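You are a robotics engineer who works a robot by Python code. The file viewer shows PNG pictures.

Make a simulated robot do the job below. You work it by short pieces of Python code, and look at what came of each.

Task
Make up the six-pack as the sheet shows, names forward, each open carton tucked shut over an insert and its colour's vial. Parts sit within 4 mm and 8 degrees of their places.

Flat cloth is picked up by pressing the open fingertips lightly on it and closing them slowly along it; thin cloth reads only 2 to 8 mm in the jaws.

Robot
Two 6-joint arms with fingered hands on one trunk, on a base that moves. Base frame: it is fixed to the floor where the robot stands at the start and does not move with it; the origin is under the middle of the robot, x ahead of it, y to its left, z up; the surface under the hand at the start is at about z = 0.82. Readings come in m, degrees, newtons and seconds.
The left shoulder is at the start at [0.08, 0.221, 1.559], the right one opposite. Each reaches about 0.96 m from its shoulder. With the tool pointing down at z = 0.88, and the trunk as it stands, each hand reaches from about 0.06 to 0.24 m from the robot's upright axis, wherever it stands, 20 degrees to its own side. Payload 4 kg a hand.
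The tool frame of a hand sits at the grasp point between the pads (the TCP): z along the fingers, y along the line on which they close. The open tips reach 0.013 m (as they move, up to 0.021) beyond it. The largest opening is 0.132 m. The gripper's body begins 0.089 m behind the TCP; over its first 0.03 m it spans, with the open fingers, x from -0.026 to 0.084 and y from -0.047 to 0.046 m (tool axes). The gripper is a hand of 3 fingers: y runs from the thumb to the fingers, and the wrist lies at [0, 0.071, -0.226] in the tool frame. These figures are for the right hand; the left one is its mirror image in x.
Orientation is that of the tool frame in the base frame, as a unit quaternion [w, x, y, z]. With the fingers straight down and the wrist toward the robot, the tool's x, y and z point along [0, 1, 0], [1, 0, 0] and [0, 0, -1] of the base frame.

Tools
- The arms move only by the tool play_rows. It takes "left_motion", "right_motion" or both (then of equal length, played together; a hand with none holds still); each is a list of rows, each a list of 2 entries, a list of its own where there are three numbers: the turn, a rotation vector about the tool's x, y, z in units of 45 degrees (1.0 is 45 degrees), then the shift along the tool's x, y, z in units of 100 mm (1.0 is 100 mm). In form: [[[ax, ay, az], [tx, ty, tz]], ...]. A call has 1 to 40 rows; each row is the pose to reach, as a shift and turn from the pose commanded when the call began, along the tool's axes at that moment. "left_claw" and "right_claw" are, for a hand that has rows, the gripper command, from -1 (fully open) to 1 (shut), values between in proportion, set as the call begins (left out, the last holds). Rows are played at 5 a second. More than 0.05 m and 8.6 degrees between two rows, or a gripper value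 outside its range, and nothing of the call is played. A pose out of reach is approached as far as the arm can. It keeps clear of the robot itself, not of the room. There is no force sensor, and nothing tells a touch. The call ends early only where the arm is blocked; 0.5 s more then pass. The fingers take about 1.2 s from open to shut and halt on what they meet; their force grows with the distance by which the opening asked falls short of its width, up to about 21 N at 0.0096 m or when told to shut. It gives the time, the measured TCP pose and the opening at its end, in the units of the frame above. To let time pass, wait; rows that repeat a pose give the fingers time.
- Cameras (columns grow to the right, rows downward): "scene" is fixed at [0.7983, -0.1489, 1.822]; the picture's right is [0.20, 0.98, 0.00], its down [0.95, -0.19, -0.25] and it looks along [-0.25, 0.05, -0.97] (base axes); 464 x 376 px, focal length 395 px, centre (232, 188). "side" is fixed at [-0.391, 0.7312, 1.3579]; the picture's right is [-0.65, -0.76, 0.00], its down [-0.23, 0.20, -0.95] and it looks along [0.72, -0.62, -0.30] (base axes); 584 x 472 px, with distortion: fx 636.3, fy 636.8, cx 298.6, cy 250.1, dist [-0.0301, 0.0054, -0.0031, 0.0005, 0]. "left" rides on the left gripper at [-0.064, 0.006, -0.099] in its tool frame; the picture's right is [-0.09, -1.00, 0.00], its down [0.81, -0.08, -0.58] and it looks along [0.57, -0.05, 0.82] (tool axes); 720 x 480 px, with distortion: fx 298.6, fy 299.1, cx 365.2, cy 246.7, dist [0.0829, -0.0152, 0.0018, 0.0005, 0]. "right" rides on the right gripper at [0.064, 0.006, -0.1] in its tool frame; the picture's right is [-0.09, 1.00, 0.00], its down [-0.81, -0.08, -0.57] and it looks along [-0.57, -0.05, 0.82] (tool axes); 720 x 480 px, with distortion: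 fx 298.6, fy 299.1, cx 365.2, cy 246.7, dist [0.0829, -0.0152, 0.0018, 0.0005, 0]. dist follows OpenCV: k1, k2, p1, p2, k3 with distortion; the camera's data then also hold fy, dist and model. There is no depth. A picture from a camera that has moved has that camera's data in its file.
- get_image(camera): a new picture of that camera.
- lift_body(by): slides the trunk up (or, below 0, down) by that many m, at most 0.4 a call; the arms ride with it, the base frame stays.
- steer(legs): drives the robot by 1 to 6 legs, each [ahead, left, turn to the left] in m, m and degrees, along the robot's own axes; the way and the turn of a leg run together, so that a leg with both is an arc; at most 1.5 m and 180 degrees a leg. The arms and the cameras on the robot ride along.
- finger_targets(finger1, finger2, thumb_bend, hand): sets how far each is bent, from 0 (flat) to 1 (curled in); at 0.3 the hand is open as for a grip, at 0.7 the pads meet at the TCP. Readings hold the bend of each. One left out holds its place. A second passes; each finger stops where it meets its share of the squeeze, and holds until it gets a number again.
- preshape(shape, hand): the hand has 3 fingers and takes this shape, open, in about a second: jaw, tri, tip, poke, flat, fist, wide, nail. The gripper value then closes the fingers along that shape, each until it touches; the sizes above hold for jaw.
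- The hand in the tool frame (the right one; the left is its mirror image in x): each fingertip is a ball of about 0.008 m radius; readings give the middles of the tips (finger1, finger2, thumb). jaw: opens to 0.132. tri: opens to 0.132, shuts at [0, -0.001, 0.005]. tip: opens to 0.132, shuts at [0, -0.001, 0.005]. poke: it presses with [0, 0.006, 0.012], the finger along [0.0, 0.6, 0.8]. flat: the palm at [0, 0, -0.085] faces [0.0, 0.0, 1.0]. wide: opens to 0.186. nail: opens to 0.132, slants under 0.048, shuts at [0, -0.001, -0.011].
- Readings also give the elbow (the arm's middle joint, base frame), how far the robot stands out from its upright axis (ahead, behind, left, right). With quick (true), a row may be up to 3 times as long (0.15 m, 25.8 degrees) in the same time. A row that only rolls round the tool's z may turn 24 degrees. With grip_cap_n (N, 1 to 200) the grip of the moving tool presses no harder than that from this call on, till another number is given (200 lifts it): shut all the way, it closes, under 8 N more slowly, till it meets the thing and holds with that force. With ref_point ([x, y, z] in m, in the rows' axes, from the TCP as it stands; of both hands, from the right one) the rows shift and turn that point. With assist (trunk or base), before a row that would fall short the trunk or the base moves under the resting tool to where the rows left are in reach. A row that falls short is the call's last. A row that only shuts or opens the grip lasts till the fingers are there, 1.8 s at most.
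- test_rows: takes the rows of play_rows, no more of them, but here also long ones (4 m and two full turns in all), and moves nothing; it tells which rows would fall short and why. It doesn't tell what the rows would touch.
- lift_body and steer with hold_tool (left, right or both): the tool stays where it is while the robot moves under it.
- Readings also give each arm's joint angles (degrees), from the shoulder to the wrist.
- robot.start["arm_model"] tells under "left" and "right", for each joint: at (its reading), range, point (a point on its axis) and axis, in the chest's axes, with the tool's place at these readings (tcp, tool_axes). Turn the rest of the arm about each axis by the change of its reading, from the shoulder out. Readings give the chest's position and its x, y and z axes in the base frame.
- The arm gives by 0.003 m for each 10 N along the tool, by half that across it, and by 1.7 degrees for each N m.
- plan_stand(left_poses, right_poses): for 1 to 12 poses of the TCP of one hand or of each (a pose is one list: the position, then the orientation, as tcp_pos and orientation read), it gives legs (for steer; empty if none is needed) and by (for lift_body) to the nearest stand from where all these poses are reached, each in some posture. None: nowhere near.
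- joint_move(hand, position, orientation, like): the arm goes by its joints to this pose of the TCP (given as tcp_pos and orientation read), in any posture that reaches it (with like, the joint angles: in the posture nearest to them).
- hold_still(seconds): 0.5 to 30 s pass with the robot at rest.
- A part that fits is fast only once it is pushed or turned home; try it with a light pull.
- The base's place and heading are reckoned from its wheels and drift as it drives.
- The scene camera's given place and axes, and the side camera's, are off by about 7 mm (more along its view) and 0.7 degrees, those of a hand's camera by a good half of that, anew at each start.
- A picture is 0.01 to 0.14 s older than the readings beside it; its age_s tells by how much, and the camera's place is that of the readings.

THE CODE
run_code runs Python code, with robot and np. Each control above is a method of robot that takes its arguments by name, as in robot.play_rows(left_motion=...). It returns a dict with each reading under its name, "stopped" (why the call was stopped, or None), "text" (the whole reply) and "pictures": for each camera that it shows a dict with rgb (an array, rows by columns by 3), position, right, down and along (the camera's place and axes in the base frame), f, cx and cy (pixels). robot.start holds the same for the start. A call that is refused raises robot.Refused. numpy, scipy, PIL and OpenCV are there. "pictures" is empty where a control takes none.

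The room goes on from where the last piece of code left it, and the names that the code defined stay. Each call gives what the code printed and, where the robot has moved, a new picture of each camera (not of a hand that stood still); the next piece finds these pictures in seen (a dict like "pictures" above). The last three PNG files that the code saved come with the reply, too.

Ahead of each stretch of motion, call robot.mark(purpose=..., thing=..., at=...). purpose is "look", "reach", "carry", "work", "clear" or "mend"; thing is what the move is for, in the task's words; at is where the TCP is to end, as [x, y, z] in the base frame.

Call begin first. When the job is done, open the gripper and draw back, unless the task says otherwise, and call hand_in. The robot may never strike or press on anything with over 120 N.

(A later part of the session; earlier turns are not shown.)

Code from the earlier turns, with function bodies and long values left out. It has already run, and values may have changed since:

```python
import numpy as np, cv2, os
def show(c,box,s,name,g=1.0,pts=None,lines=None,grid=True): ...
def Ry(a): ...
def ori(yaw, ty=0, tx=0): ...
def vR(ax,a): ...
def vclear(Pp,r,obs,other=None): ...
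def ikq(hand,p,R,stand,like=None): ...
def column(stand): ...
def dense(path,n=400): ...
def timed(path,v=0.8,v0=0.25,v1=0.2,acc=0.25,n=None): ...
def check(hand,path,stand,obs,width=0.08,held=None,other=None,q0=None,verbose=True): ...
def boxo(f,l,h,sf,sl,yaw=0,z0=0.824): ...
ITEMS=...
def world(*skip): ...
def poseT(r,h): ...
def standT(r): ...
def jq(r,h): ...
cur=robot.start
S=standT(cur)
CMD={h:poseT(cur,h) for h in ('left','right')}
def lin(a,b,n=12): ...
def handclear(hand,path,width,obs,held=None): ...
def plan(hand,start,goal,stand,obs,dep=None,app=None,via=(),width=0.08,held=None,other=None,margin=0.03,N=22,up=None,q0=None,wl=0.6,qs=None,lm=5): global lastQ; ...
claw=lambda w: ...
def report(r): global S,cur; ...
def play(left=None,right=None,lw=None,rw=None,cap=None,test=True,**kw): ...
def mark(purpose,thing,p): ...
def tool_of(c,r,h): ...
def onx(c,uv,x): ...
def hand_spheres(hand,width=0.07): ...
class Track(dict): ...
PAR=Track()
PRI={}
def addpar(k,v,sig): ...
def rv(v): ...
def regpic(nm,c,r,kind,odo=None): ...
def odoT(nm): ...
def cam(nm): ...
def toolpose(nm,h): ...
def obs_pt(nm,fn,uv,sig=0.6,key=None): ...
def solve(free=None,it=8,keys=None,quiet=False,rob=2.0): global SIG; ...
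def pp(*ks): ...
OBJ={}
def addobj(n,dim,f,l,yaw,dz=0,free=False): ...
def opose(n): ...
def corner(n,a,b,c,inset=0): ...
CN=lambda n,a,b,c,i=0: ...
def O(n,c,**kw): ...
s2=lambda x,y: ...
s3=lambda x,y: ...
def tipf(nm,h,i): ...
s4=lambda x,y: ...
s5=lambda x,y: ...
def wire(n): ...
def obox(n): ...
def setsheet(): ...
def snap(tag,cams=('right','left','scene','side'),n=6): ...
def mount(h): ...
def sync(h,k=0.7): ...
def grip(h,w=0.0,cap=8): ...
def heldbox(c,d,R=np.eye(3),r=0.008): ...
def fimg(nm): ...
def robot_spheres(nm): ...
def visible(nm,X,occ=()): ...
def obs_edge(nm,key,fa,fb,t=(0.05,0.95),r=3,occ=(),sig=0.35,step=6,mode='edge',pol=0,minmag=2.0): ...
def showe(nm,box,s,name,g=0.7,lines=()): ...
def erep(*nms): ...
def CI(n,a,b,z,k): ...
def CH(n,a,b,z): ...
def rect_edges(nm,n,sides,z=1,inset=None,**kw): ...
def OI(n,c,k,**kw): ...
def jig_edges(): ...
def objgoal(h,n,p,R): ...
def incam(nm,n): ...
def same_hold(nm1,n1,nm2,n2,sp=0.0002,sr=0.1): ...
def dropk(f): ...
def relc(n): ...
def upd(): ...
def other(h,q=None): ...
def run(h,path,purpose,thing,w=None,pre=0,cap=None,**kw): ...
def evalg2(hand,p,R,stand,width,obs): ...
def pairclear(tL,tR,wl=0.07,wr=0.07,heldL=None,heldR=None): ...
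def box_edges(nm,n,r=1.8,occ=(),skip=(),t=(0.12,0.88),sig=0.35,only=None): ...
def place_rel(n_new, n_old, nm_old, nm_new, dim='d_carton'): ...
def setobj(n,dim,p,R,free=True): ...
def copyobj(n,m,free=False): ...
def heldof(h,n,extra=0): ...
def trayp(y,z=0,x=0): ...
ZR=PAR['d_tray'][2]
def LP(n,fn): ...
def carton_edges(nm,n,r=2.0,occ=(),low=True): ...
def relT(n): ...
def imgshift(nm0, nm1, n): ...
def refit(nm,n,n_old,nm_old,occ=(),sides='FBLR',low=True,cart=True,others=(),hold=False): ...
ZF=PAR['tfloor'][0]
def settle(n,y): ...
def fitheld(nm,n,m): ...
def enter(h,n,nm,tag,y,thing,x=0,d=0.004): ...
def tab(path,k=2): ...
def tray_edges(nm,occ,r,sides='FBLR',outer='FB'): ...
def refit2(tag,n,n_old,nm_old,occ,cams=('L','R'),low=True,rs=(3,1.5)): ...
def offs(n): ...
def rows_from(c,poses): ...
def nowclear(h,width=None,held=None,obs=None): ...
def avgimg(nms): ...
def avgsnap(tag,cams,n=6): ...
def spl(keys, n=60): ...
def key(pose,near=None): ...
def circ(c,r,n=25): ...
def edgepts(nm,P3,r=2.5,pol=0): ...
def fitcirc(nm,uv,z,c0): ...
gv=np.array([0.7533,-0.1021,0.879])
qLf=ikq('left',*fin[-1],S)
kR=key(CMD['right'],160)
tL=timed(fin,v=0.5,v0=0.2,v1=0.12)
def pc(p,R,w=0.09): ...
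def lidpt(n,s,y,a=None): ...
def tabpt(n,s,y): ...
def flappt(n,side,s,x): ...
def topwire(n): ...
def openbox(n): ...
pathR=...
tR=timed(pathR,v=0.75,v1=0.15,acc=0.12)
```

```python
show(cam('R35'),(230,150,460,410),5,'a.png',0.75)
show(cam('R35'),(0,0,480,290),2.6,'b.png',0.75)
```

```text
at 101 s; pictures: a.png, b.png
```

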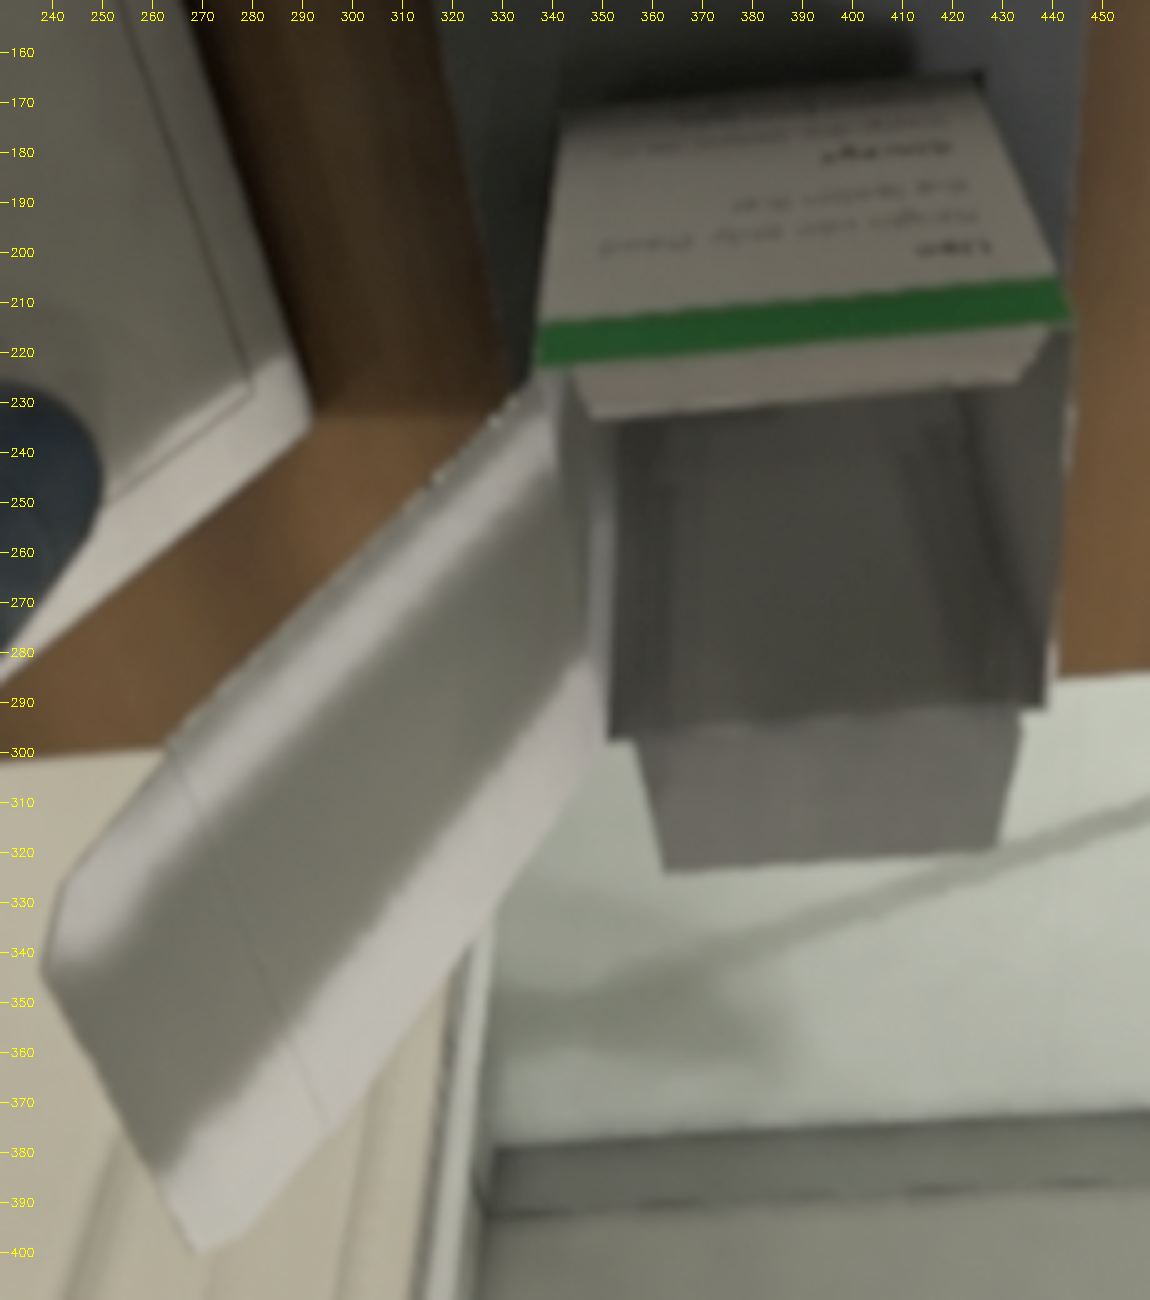

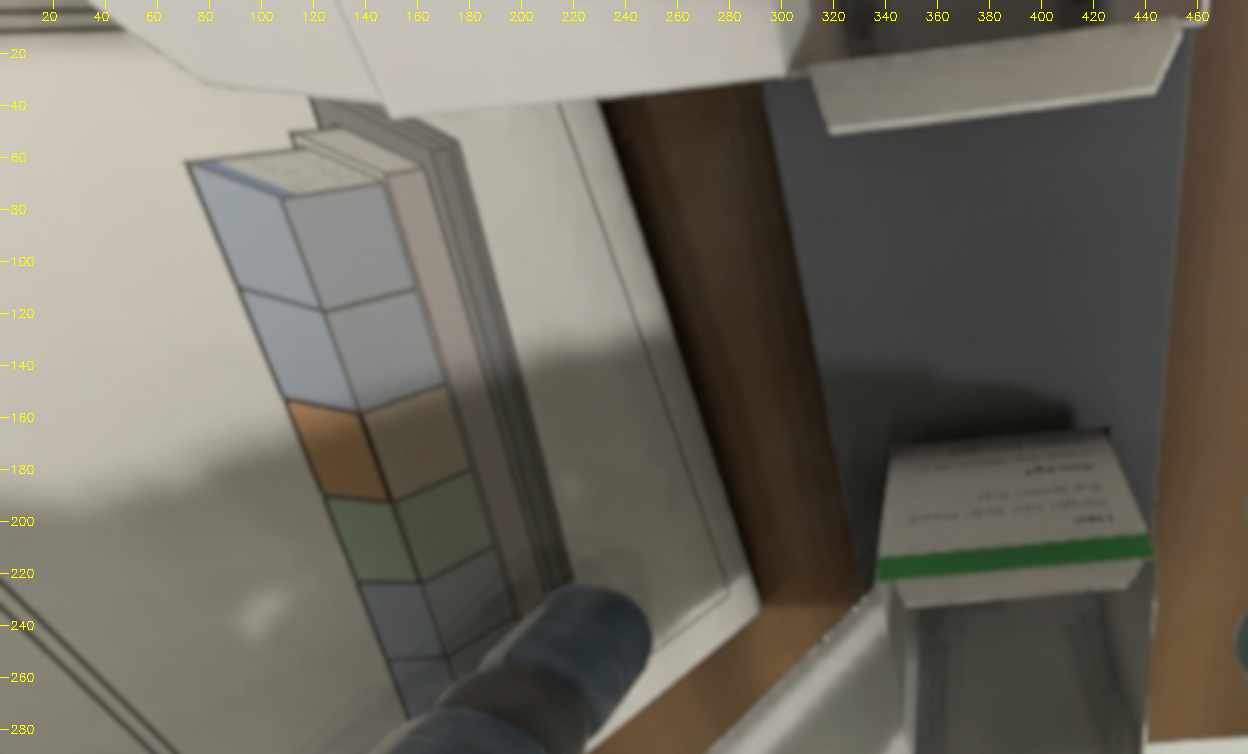

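```python
dropk(lambda k:isinstance(k,tuple) and len(k)==3 and k[1]=='G')
O('G',(1,-1,1),R35=(336.3,222.7));O('G',(-1,-1,1),R35=(443.8,214.3));O('G',(-1,1,1),R35=(440.8,292.3));O('G',(1,1,1),R35=(349.7,298.6))
addpar('topw',[0.0183,0.014,0.0145,0.017],0.002)
P=PAR
obs_pt('R35',lambda:lidpt('G',P['top'][0],-P['topw'][0]),(262.5,299),key=('R35','G','c1'));obs_pt('R35',lambda:lidpt('G',P['top'][0],P['topw'][0]),(296,376),key=('R35','G','c2'))
obs_pt('R35',lambda:tabpt('G',P['top'][1],-P['topw'][1]),(237.6,344),key=('R35','G','t1'));obs_pt('R35',lambda:tabpt('G',P['top'][1],P['topw'][1]),(269,401),key=('R35','G','t2'))
for s,x,uv in ((-1,1,(347.6,233.2)),(-1,-1,(432.8,225.7)),(1,1,(362.4,324.3)),(1,-1,(429,319.3))):
    obs_pt('R35',lambda s=s,x=x:flappt('G',s,P['top'][2],x*P['topw'][2]),uv,key=('R35','G','f%d%d'%(s,x)))
obs_edge('R35',('G','v1'),CN('G',1,-1,0),CN('G',1,-1,1),t=(0.4,0.95),r=6);obs_edge('R35',('G','v2'),CN('G',-1,-1,0),CN('G',-1,-1,1),t=(0.4,0.95),r=6)
PRI['top'][0][:]=[0.0375,0.011,0.0115];PRI['o_G'][1][2]=0.001
solve(free=['o_G','a_G','top','topw']);pp('o_G','a_G','top','topw')
showe('R35',(230,150,460,410),4,'a.png',lines=wire('G')+topwire('G'))
uv=edgepts('L35',circ(gv+[0,-0.0015,0],0.0111,41)[:-1],4);uv=uv[uv[:,1]>215]
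x,sd=fitcirc('L35',uv,0.879,gv);print(x,sd)
pL,RL=poseT(cur,'left');print('vial in tool',(np.r_[x[:2],0.879]-pL)@RL)
pR,RR=poseT(cur,'right');print('carton top in tool',(opose('G')[0]+[0,0,0.0675]-pR)@RR)
```

```text
cost 21 blocks 14 bad [(('R35', 'G', 'f-1-1'), array([ 4.1, -0.2])), (('R35', 'G', 'f11'), array([ 2.9, -0.6]))]
o_G [ 0.4393 -0.0269  0.004  -0.7537  0.      0.    ] +- [0.0001 0.0002 0.0003 0.1978 0.     0.    ]
a_G [117.2209   0.6384 133.141  103.2267] +- [ 0.3616  1.3806 12.94    0.9668]
top [0.0374 0.011  0.0108] +- [0.0002 0.0002 0.0003]
topw [0.0185 0.0138 0.0135 0.017 ] +- [0.0002 0.0002 0.0002 0.002 ]
[ 0.7534 -0.1037  0.0114] 0.00012626163533650735
vial in tool [0.0022 0.004  0.0007]
carton top in tool [-0.0058  0.0126 -0.0055]
at 101 s; pictures: a.png
```

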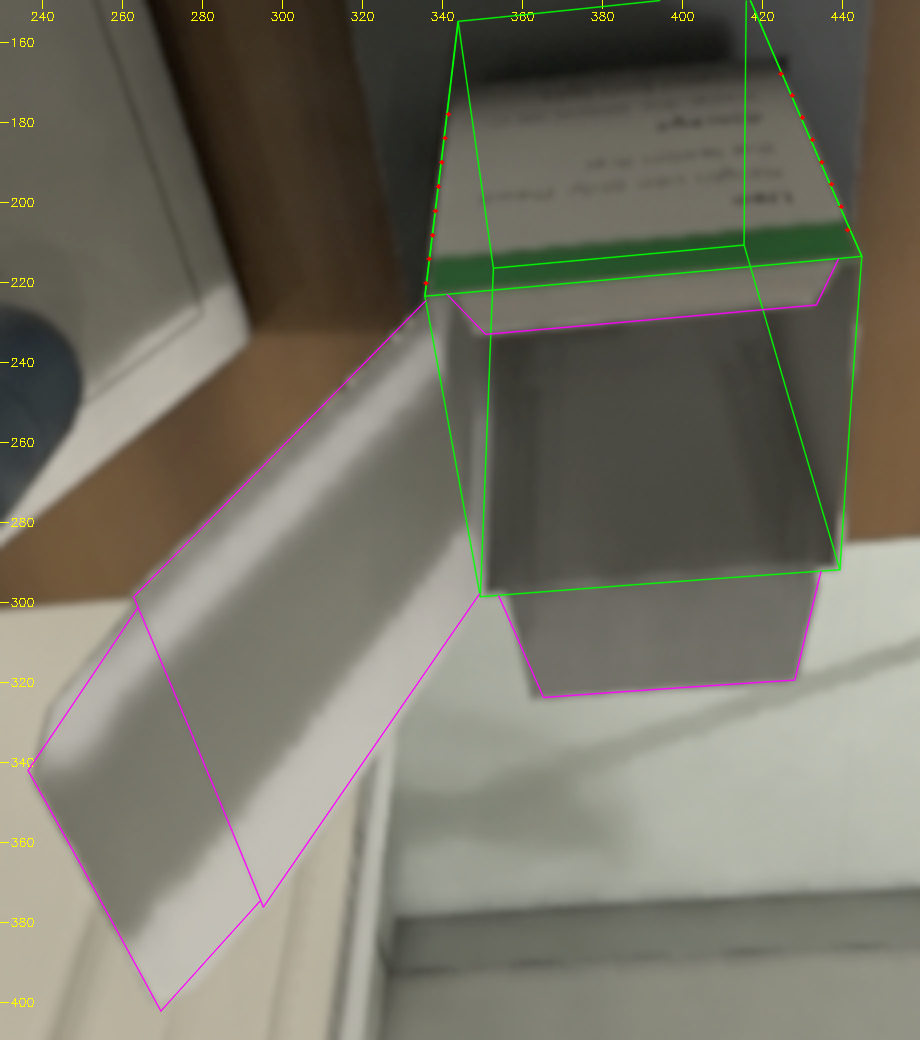

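```python
gv=np.array([0.7534,-0.1037,0.879])
gL=(CMD['left'][0]+(gv+[0,0.0022,0]-pL),CMD['left'][1])
pg=opose('G')[0]+[0,0,0.0675-0.0135]
gR=(CMD['right'][0]+(pg-pR),ori(179.25,-2))
print(evalg2('right',*gR,S,0.06,world('G_body','G_lid','G_flaps')))
mark('reach','green open carton',gR[0])
play(left=lin(CMD['left'],gL,4)[1:],right=lin(CMD['right'],gR,4)[1:],lw=0.04,rw=0.07)
snap(36,('left','right'))
uv=edgepts('L36',circ(gv,0.0111,41)[:-1],4);uv=uv[uv[:,1]>np.percentile(uv[:,1],35)]
x,sd=fitcirc('L36',uv,0.879,gv);pL,RL=poseT(cur,'left');print(x,sd,'vial in tool',(np.r_[x[:2],0.879]-pL)@RL)
show(cam('R36'),(200,120,530,450),3.4,'b.png',0.7,lines=wire('G')+topwire('G'))
```

```text
(np.float64(0.019067201769085107), {'sheet': (0.034, 23), 'nest': (0.019, 24)}, array([ -78.,   32.,   38.,  -41.,  -51., -103.]))
t 102.6 stopped None stand [  0.0668  -0.2351 -23.8      1.5591]
  left [ 0.7553 -0.1014  0.8799] err mm [-1.2 -0.4  0.1] deg [ 0.4  -0.02  0.  ] w 0.0405 q [ 12.5  30.6  40.1 -39.9 -82.3 -68.5]
  right [ 0.4392 -0.028   0.8774] err mm [ 0.7 -1.8 -0.8] deg [-0.06  0.19 -0.21] w 0.0652 q [ -77.9   32.7   36.   -41.8  -50.  -102.1]
[ 0.754  -0.1037  0.0114] 0.00016502291423944944 vial in tool [-0.0013  0.0023  0.0009]
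at 103 s; pictures: scene, right, left, side, b.png
```

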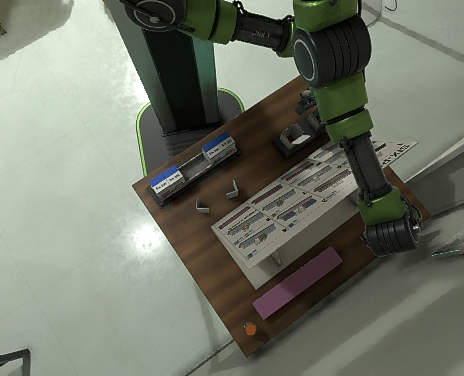

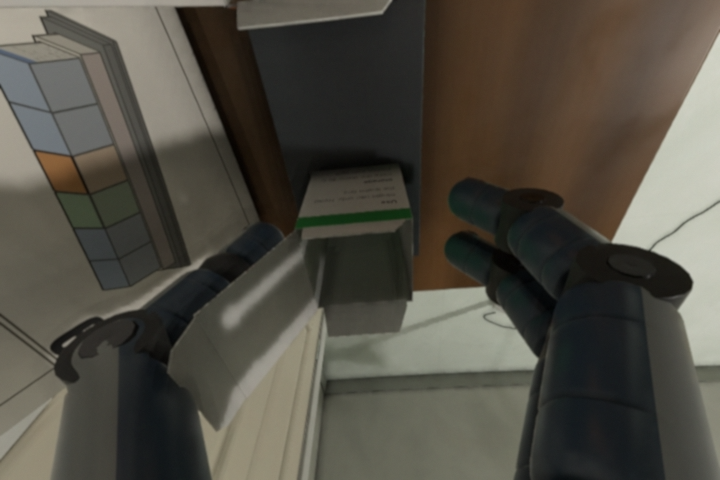

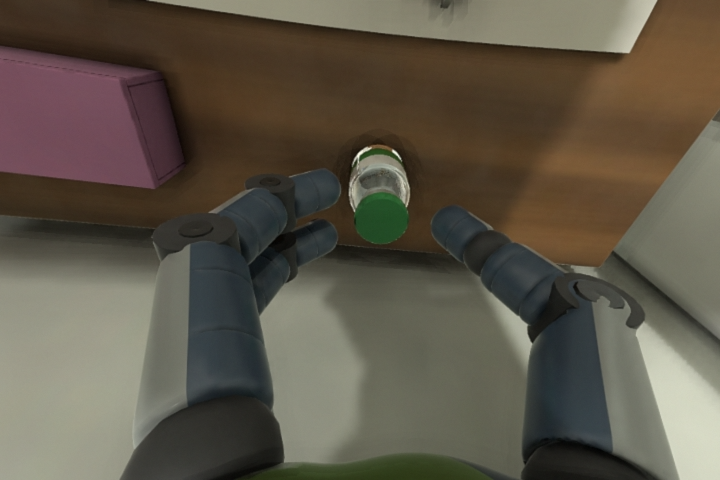

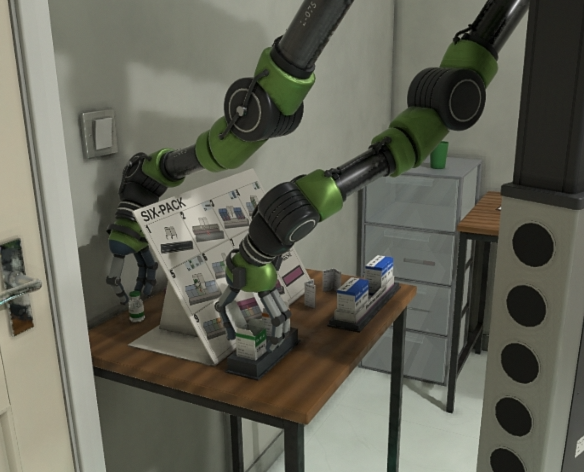

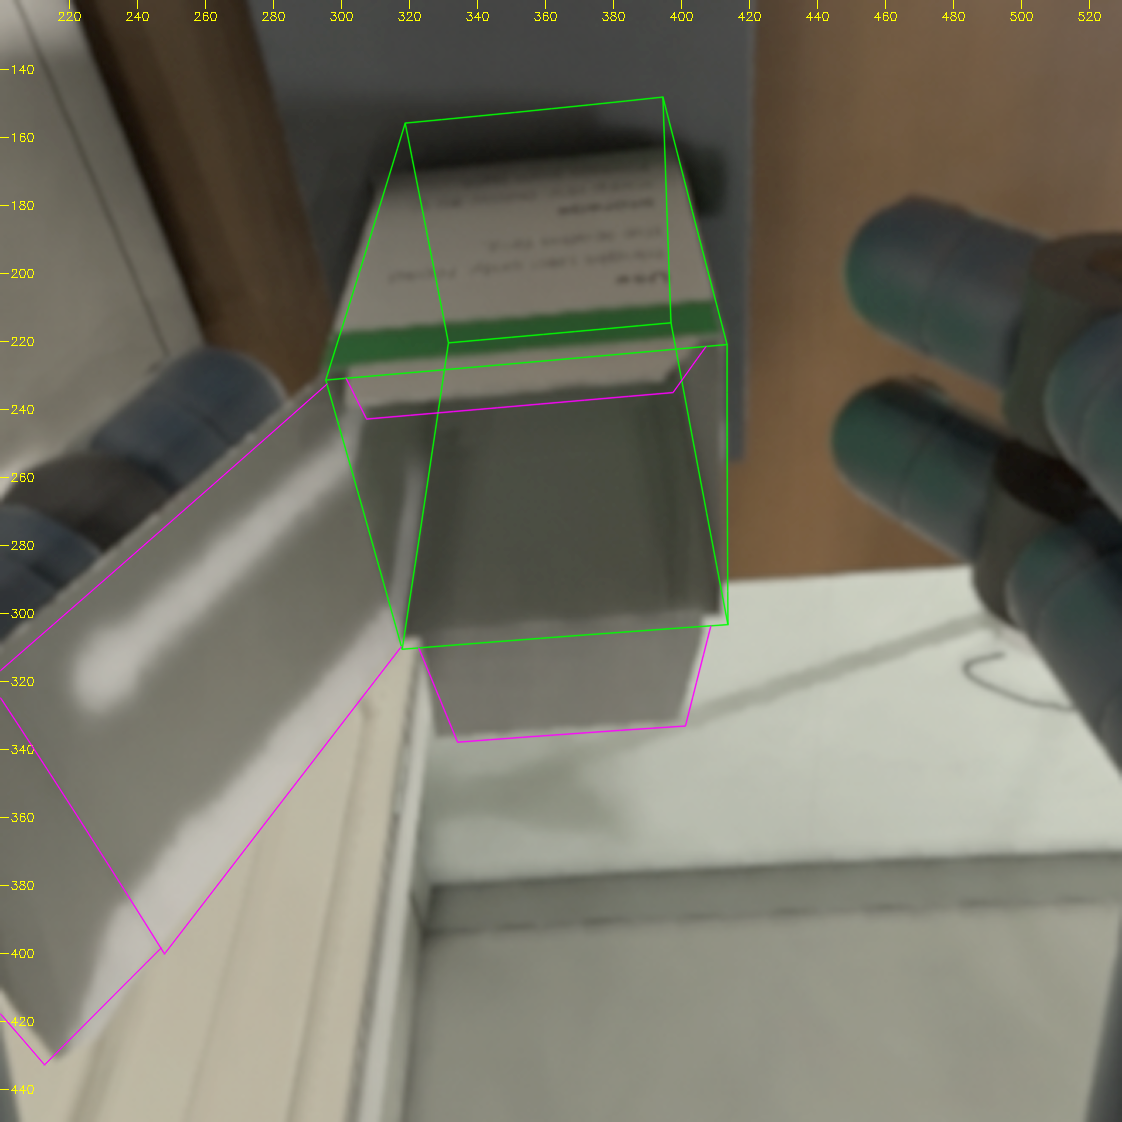

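```python
play(left=[CMD['left']],right=[CMD['right']],lw=0,rw=0,cap=6,test=False)
snap(37,('left','right','side'))
print(cur['left_fingertips'],cur['right_fingertips'])
show(cam('L37'),(280,130,490,300),5,'a.png',0.7,lines=[circ(gv,0.0111),circ([gv[0],gv[1],0.821],0.0145)])
show(cam('R37'),(170,120,530,460),3.4,'b.png',0.7,lines=wire('G')+topwire('G'))
```

```text
t 104.5 stopped None stand [  0.0668  -0.2351 -23.8      1.5591]
  left [ 0.7554 -0.1012  0.8799] err mm [-1.1 -0.2  0.1] deg [ 0.4  -0.02  0.  ] w 0.0121 q [ 12.5  30.6  40.1 -39.9 -82.3 -68.5]
  right [ 0.4395 -0.0282  0.8773] err mm [ 1.  -2.  -0.9] deg [-0.06  0.19 -0.21] w 0.0336 q [ -77.9   32.7   36.   -41.8  -50.  -102.1]
[[-0.0122, 0.0167, 0.0054], [0.0121, 0.0145, 0.0053], [0.0002, -0.0139, 0.0038]] [[0.0121, 0.0263, 0.0056], [-0.0117, 0.0255, 0.0052], [0.0, -0.025, 0.0042]]
at 105 s; pictures: scene, right, left, side, a.png, b.png
```

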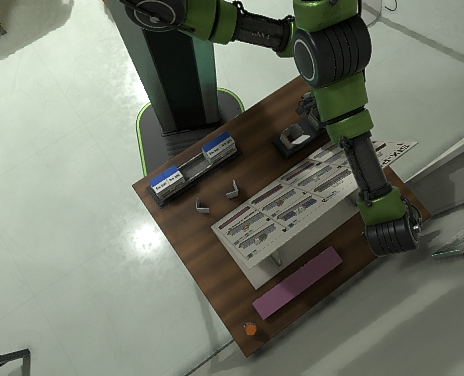

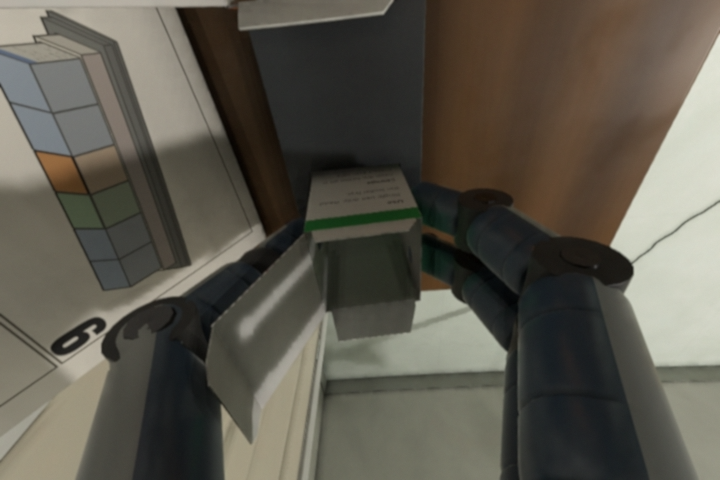

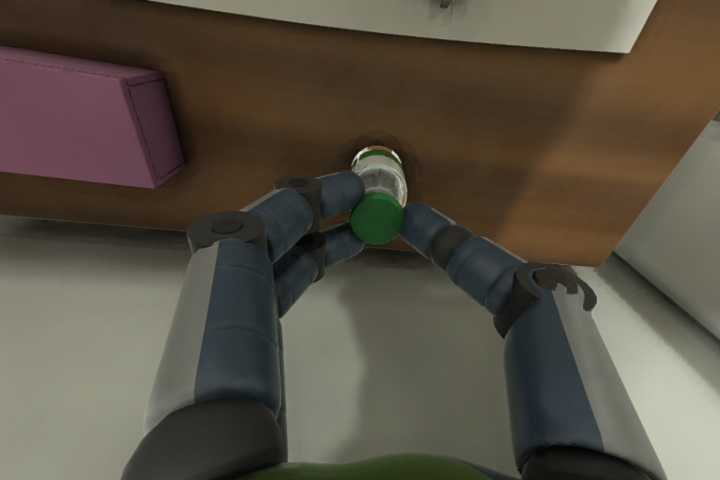

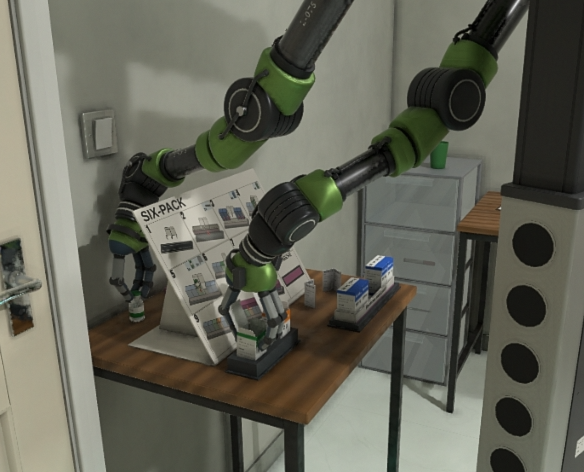

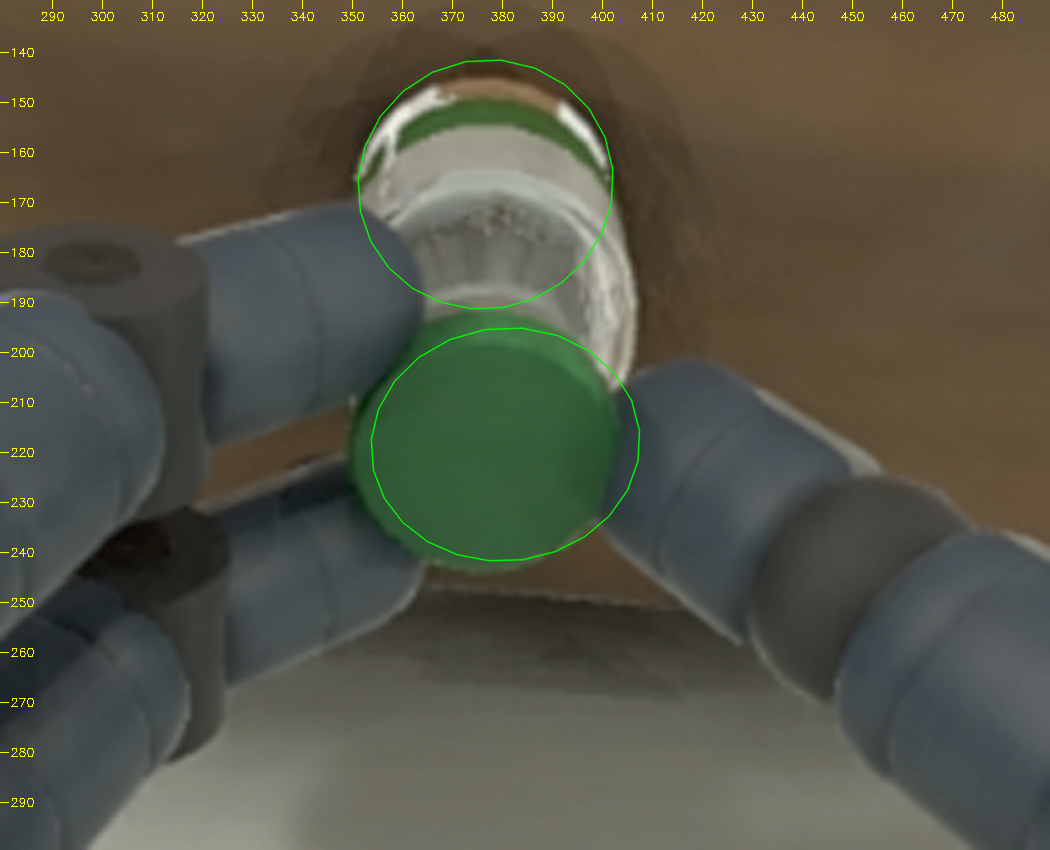

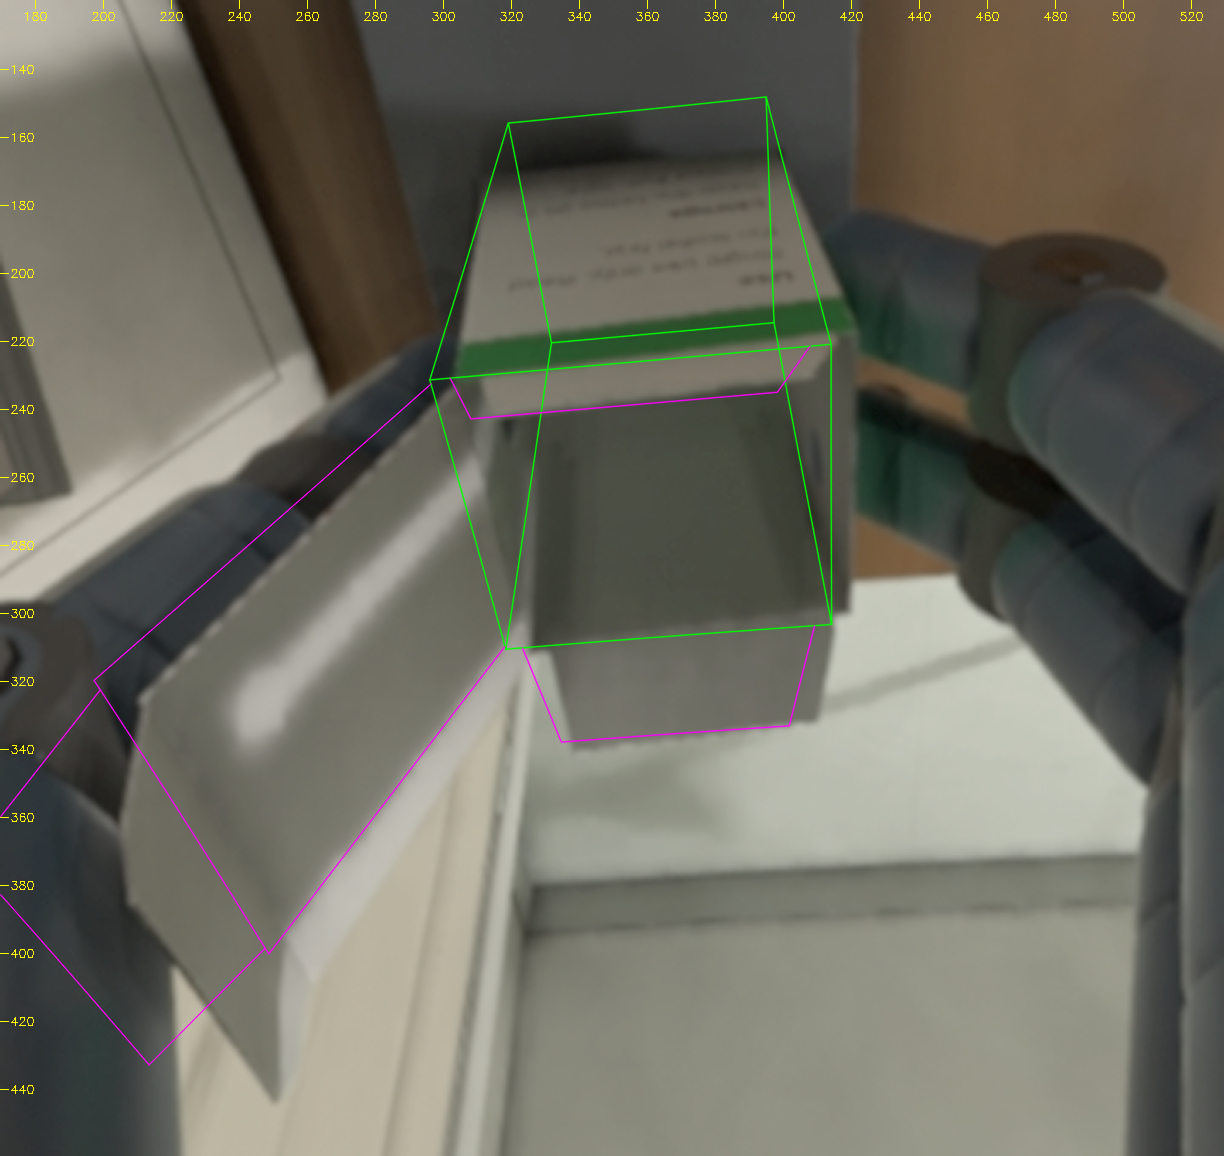

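```python
print(PAR['band'])
def open_edges(nm,n,r=2.0,occ=(),low=True,t0=0.1):
    dropk(lambda k:k[0]==nm and ((isinstance(k[1],tuple) and k[1][0]==n) or k[1]==n))
    p,R=opose(n);d=PAR[OBJ[n]];cp=(cam(nm)['position']-p)@R;a=1 if cp[1]>0 else -1
    for x in (-1,1): obs_edge(nm,(n,'v',x,a),CN(n,x,a,0),CN(n,x,a,1),r=r,occ=occ,t=(t0,0.97),step=4)
    for j in ((0,1) if low else (1,)): obs_edge(nm,(n,'band',a,j),LP(n,lambda h,j=j:[-h[0],a*h[1],PAR['band'][j]]),LP(n,lambda h,j=j:[h[0],a*h[1],PAR['band'][j]]),r=r,occ=occ,t=(0.1,0.9))
    obs_edge(nm,(n,'rim',a),CN(n,-1,a,1),CN(n,1,a,1),r=r,occ=occ,t=(0.1,0.9),sig=0.6)
    obs_edge(nm,(n,'front'),CN(n,-1,-1,1),CN(n,-1,1,1),r=r,occ=occ,t=(0.1,0.9))
    obs_edge(nm,(n,'far'),LP(n,lambda h:[-h[0],-a*(h[1]-0.0006),h[2]]),LP(n,lambda h:[h[0],-a*(h[1]-0.0006),h[2]]),r=r,occ=occ,t=(0.1,0.9),sig=0.8)
copyobj('G37','G',True);PRI['o_G37'][1][2:]=[0.002,10,5,5]
O('G37',(1,-1,1),R37=(303.8,229));O('G37',(-1,-1,1),R37=(421.3,216.5));O('G37',(-1,1,1),R37=(419.6,299.8));O('G37',(1,1,1),R37=(324,311))
obs_pt('R37',LP('G37',lambda h:[h[0],-h[1],0.0225]),(312.2,174),1.5,key=('R37','G37','x'));obs_pt('R37',LP('G37',lambda h:[-h[0],-h[1],0.0225]),(398,165.5),1.5,key=('R37','G37','y'))
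solve(free=['o_G37']);pp('o_G37')
for rr_ in (3,1.5): open_edges('R37','G37',rr_,low=False,t0=0.4);solve(free=['o_G37'])
pp('o_G37');erep('R37')
showe('R37',(270,140,450,350),5,'a.png')
```

```text
[ 0.006   0.0602 -0.0001]
cost 2 blocks 6 bad []
o_G37 [ 0.4411 -0.0263  0.0036 -1.3614  0.9829 -3.66  ] +- [0.0006 0.0007 0.0004 0.3526 0.4731 0.5223]
cost 30 blocks 6 bad []
cost 30 blocks 6 bad []
o_G37 [ 0.4413 -0.028   0.0042 -1.0968 -0.529  -4.0002] +- [0.0003 0.0004 0.0002 0.3375 0.3311 0.2419]
('R37', ('G37', 'v', -1, -1)) 9 -0.14 0.34; ('R37', ('G37', 'v', 1, -1)) 13 0.15 0.33; ('R37', ('G37', 'band', -1, 1)) 15 -0.56 0.07; ('R37', ('G37', 'rim', -1)) 16 0.96 0.09; ('R37', ('G37', 'front')) 11 0.05 0.72; ('R37', ('G37', 'far')) 13 0.70 0.19;
at 105 s; pictures: a.png
```

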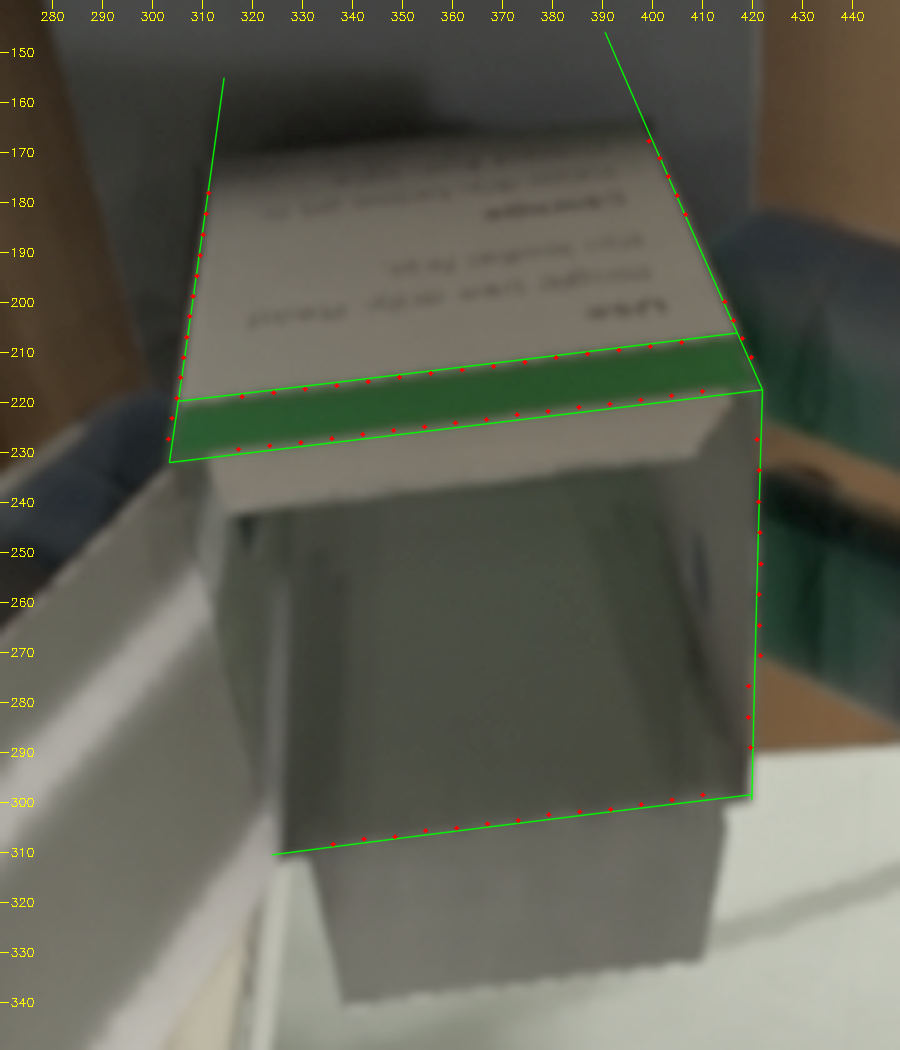

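```python
for k in list(ITEMS):
    if k.startswith('G_'): ITEMS.pop(k)
g=(CMD['right'][0]+[-0.001,0,0.034],CMD['right'][1])
mark('carry','green open carton',trayp(0.0195,ZF+0.055)[0])
play(right=timed(lin(CMD['right'],g),v=0.2,v0=0.1,v1=0.2))
snap(38,('right','side'))
print(imgshift('R37','R38','G37'))
place_rel('G38','G37','R37','R38');PRI['o_G38'][1][2:]=[0.002,10,5,5]
for rr_ in (8,4,1.5): open_edges('R38','G38',rr_,low=True);solve(free=['o_G38'],quiet=rr_>2)
pp('o_G38');erep('R38')
showe('R38',(270,120,450,350),5,'a.png')
```

```text
t 105.8 stopped None stand [  0.0668  -0.2351 -23.8      1.5591]
  left [ 0.7553 -0.1013  0.8799] err mm [-1.2 -0.3  0.1] deg [ 0.4  -0.02  0.  ] w 0.0121 q [ 12.5  30.6  40.1 -39.9 -82.3 -68.5]
  right [ 0.4369 -0.0286  0.912 ] err mm [-0.6 -2.4 -0.2] deg [0.   0.08 0.27] w 0.0334 q [ -78.    28.4   49.5  -37.3  -56.9 -109.8]
[(('v', -1, -1), 0.25), (('v', 1, -1), 0.25), (('band', -1, 1), 0.25), (('rim', -1), 0.0), (('front',), -0.5), (('far',), 0.0)]
cost 29 blocks 7 bad []
o_G38 [ 0.4399 -0.0252  0.0388 -0.4713  0.1114 -3.859 ] +- [0.0002 0.0001 0.0002 0.2904 0.1295 0.1659]
('R38', ('G38', 'v', -1, -1)) 12 -0.22 0.12; ('R38', ('G38', 'v', 1, -1)) 17 0.27 0.20; ('R38', ('G38', 'band', -1, 0)) 11 -0.13 0.10; ('R38', ('G38', 'band', -1, 1)) 15 -0.53 0.09; ('R38', ('G38', 'rim', -1)) 16 0.80 0.10; ('R38', ('G38', 'front')) 11 -0.01 0.62; ('R38', ('G38', 'far')) 12 1.29 0.18;
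at 106 s; pictures: scene, right, side, a.png
```

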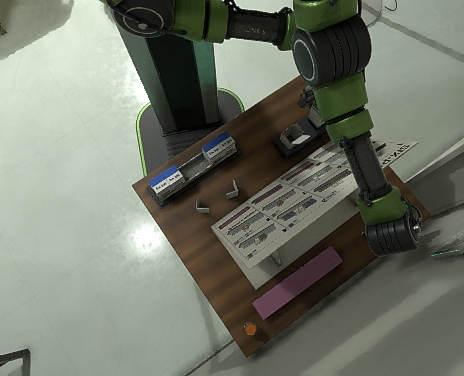

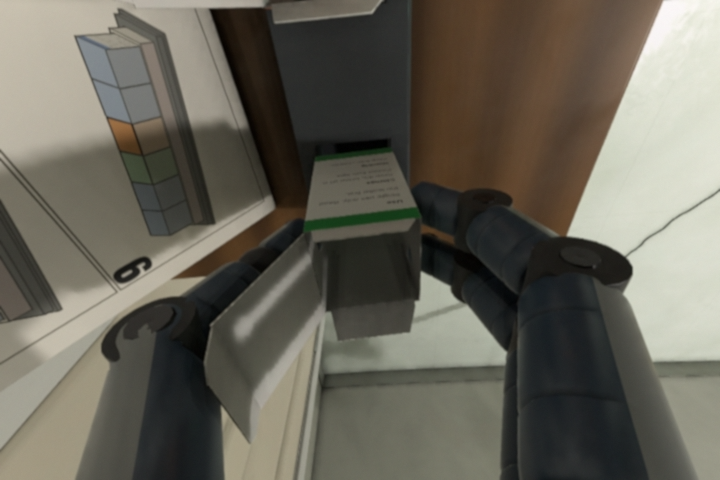

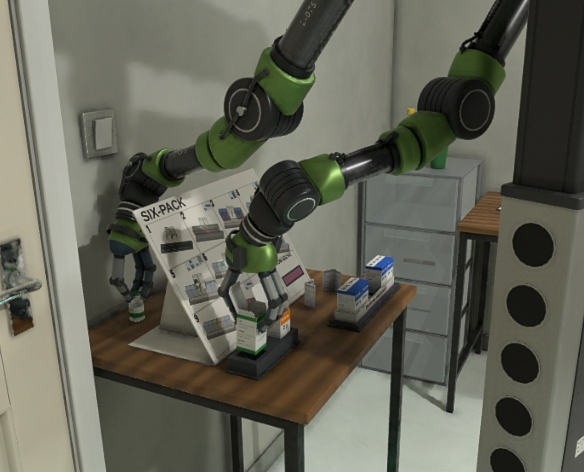

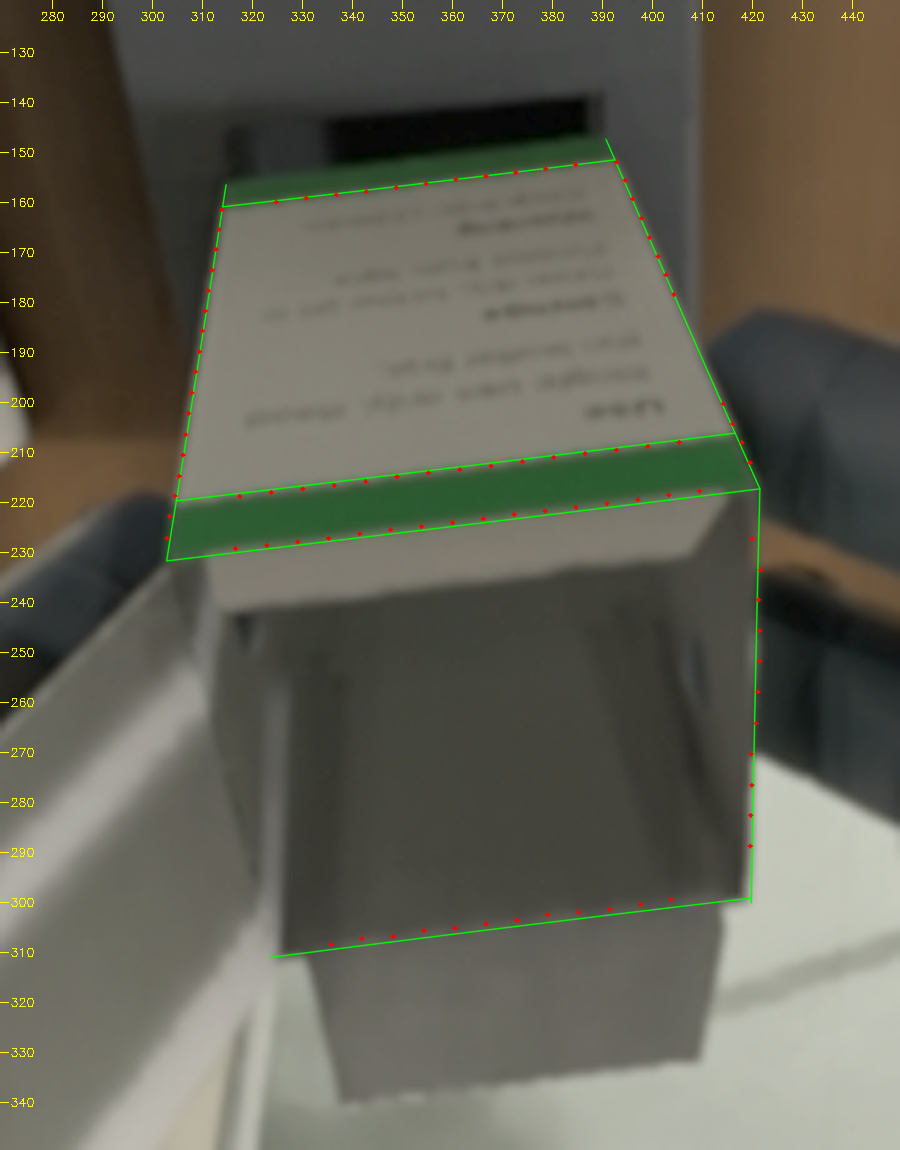

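```python
addpar('d_open',[0.0379,0.0379,0.0668],1e-8)
for n in ('G','Or','G37','G38'): OBJ[n]='d_open'
for rr_ in (2,1.5): open_edges('R38','G38',rr_,low=True);solve(free=['o_G38'],quiet=rr_>1.6)
pp('o_G38');erep('R38')
eR=poseT(cur,'right')[0]-CMD['right'][0]
goal=objgoal('right','G38',*trayp(0.006,ZR+0.006,0));goal=(goal[0]+[0,eR[1]*0.5,0],goal[1])
k0=key(CMD['right'],180);k1=key(goal,180);print(np.round(k0,4),np.round(k1,4))
mid=lambda t:list(np.array(k0[3:])*(1-t)+np.array(k1[3:])*t)
path=spl([k0,[0.415,-0.035,0.922]+mid(0.1),[0.386,-0.075,0.94]+mid(0.25),[0.375,-0.16,0.962]+mid(0.5),[0.358,-0.27,0.968]+mid(0.8),[k1[0],k1[1]+0.012,0.958]+mid(1),[k1[0],k1[1],0.935]+mid(1),k1])
hb=heldof('right','G38')
check('right',path,S,world(),0.036,held=hb,other=other('right'))
print(len(timed(path,v=0.7,v1=0.15)))
```

```text
cost 14 blocks 7 bad []
o_G38 [ 0.4398 -0.0254  0.0393 -0.3026  0.0806 -3.8115] +- [0.0002 0.0001 0.0002 0.2849 0.1267 0.1672]
('R38', ('G38', 'v', -1, -1)) 12 -0.13 0.14; ('R38', ('G38', 'v', 1, -1)) 17 0.12 0.17; ('R38', ('G38', 'band', -1, 0)) 11 -0.07 0.06; ('R38', ('G38', 'band', -1, 1)) 15 -0.15 0.07; ('R38', ('G38', 'rim', -1)) 16 0.11 0.07; ('R38', ('G38', 'front')) 11 0.06 0.77; ('R38', ('G38', 'far')) 13 0.57 0.19; 
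[  0.4375  -0.0262   0.9122 179.25    -2.       0.    ] [  0.3528  -0.3621   0.9116 178.5261  -1.8854  -3.8128]
right len 8.2 qmin [ -80.  -18.   50.  -37.  -72. -152.] qmax [ -46.   28.  113.  -14.  -55. -110.] near {'nest': (0.01, 0, 25), 'jig': (0.024, 59, 25), 'T': (0.004, 59, 27), 'B5': (0.024, 56, 25), 'C1': (0.015, 45, 27), 'D2': (0.009, 51, 27), 'Or_body': (0.015, 12, 33), 'Or_flaps': (0.016, 12, 33), 'other': (0.034, 16, 38)}
14
at 106 s; pictures: none, as the robot has not moved
```

```python
run('right',path,'carry','green open carton',v=0.65,v1=0.12)
snap(39,('right','scene','side'))
print(imgshift('R38','R39','G38'))
def refitO(nm,n,n_old,nm_old,occ,low=True,rs=(4,2,1.5),others=(),t0=0.1):
    place_rel(n,n_old,nm_old,nm,OBJ[n_old]);PRI['o_'+n][1][2:]=[0.002,10,5,5]
    for it,rr_ in enumerate(rs):
        open_edges(nm,n,min(rr_,2.5),low=low,occ=list(occ)+([] if low else ['T']),t0=t0);tray_edges(nm,[n]+list(occ),rr_)
        for o in others: carton_edges(nm,o,r=rr_,occ=[n,'T']+[x for x in occ if x!=o],low=False)
        solve(free=['o_'+n,'n_'+nm],it=4,quiet=it<len(rs)-1)
    pp('n_'+nm);relT(n)
refitO('R39','G39','G38','R38',['A6','B5','C1','D2'])
showe('R39',(270,0,470,400),3.2,'a.png',lines=wire('B5')+wire('D2'))
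```

```text
t 110.0 stopped None stand [  0.0668  -0.2351 -23.8      1.5588]
  left [ 0.7551 -0.1015  0.8801] err mm [-1.4 -0.5  0.3] deg [ 0.4  -0.02  0.11] w 0.011 q [ 12.6  30.7  39.8 -39.9 -82.2 -68.5]
  right [ 0.3537 -0.3634  0.9093] err mm [ 0.9 -1.2 -2.3] deg [-0.08 -0.12  0.04] w 0.0337 q [ -46.3  -16.9  104.9  -15.2  -54.4 -150.6]
[(('v', -1, -1), 0.0), (('v', 1, -1), 0.0), (('band', -1, 0), 0.0), (('band', -1, 1), 0.25), (('rim', -1), 0.5), (('front',), -0.75), (('far',), -0.25)]
cost 20 blocks 11 bad []
n_R39 [ 0.     -0.0005  0.0006 -0.022  -0.0012 -0.0044] +- [0.0003 0.0004 0.0004 0.099  0.0886 0.0973]
[[-17.2, -14.0, 31.2], [-17.1, 23.9, 31.2]]
[[20.7, -14.1, 31.4], [20.8, 23.8, 31.4]]
angles [-0.15 -0.   -0.27] inner half [ 19.6937 116.6061]
at 110 s; pictures: scene, right, side, a.png
```

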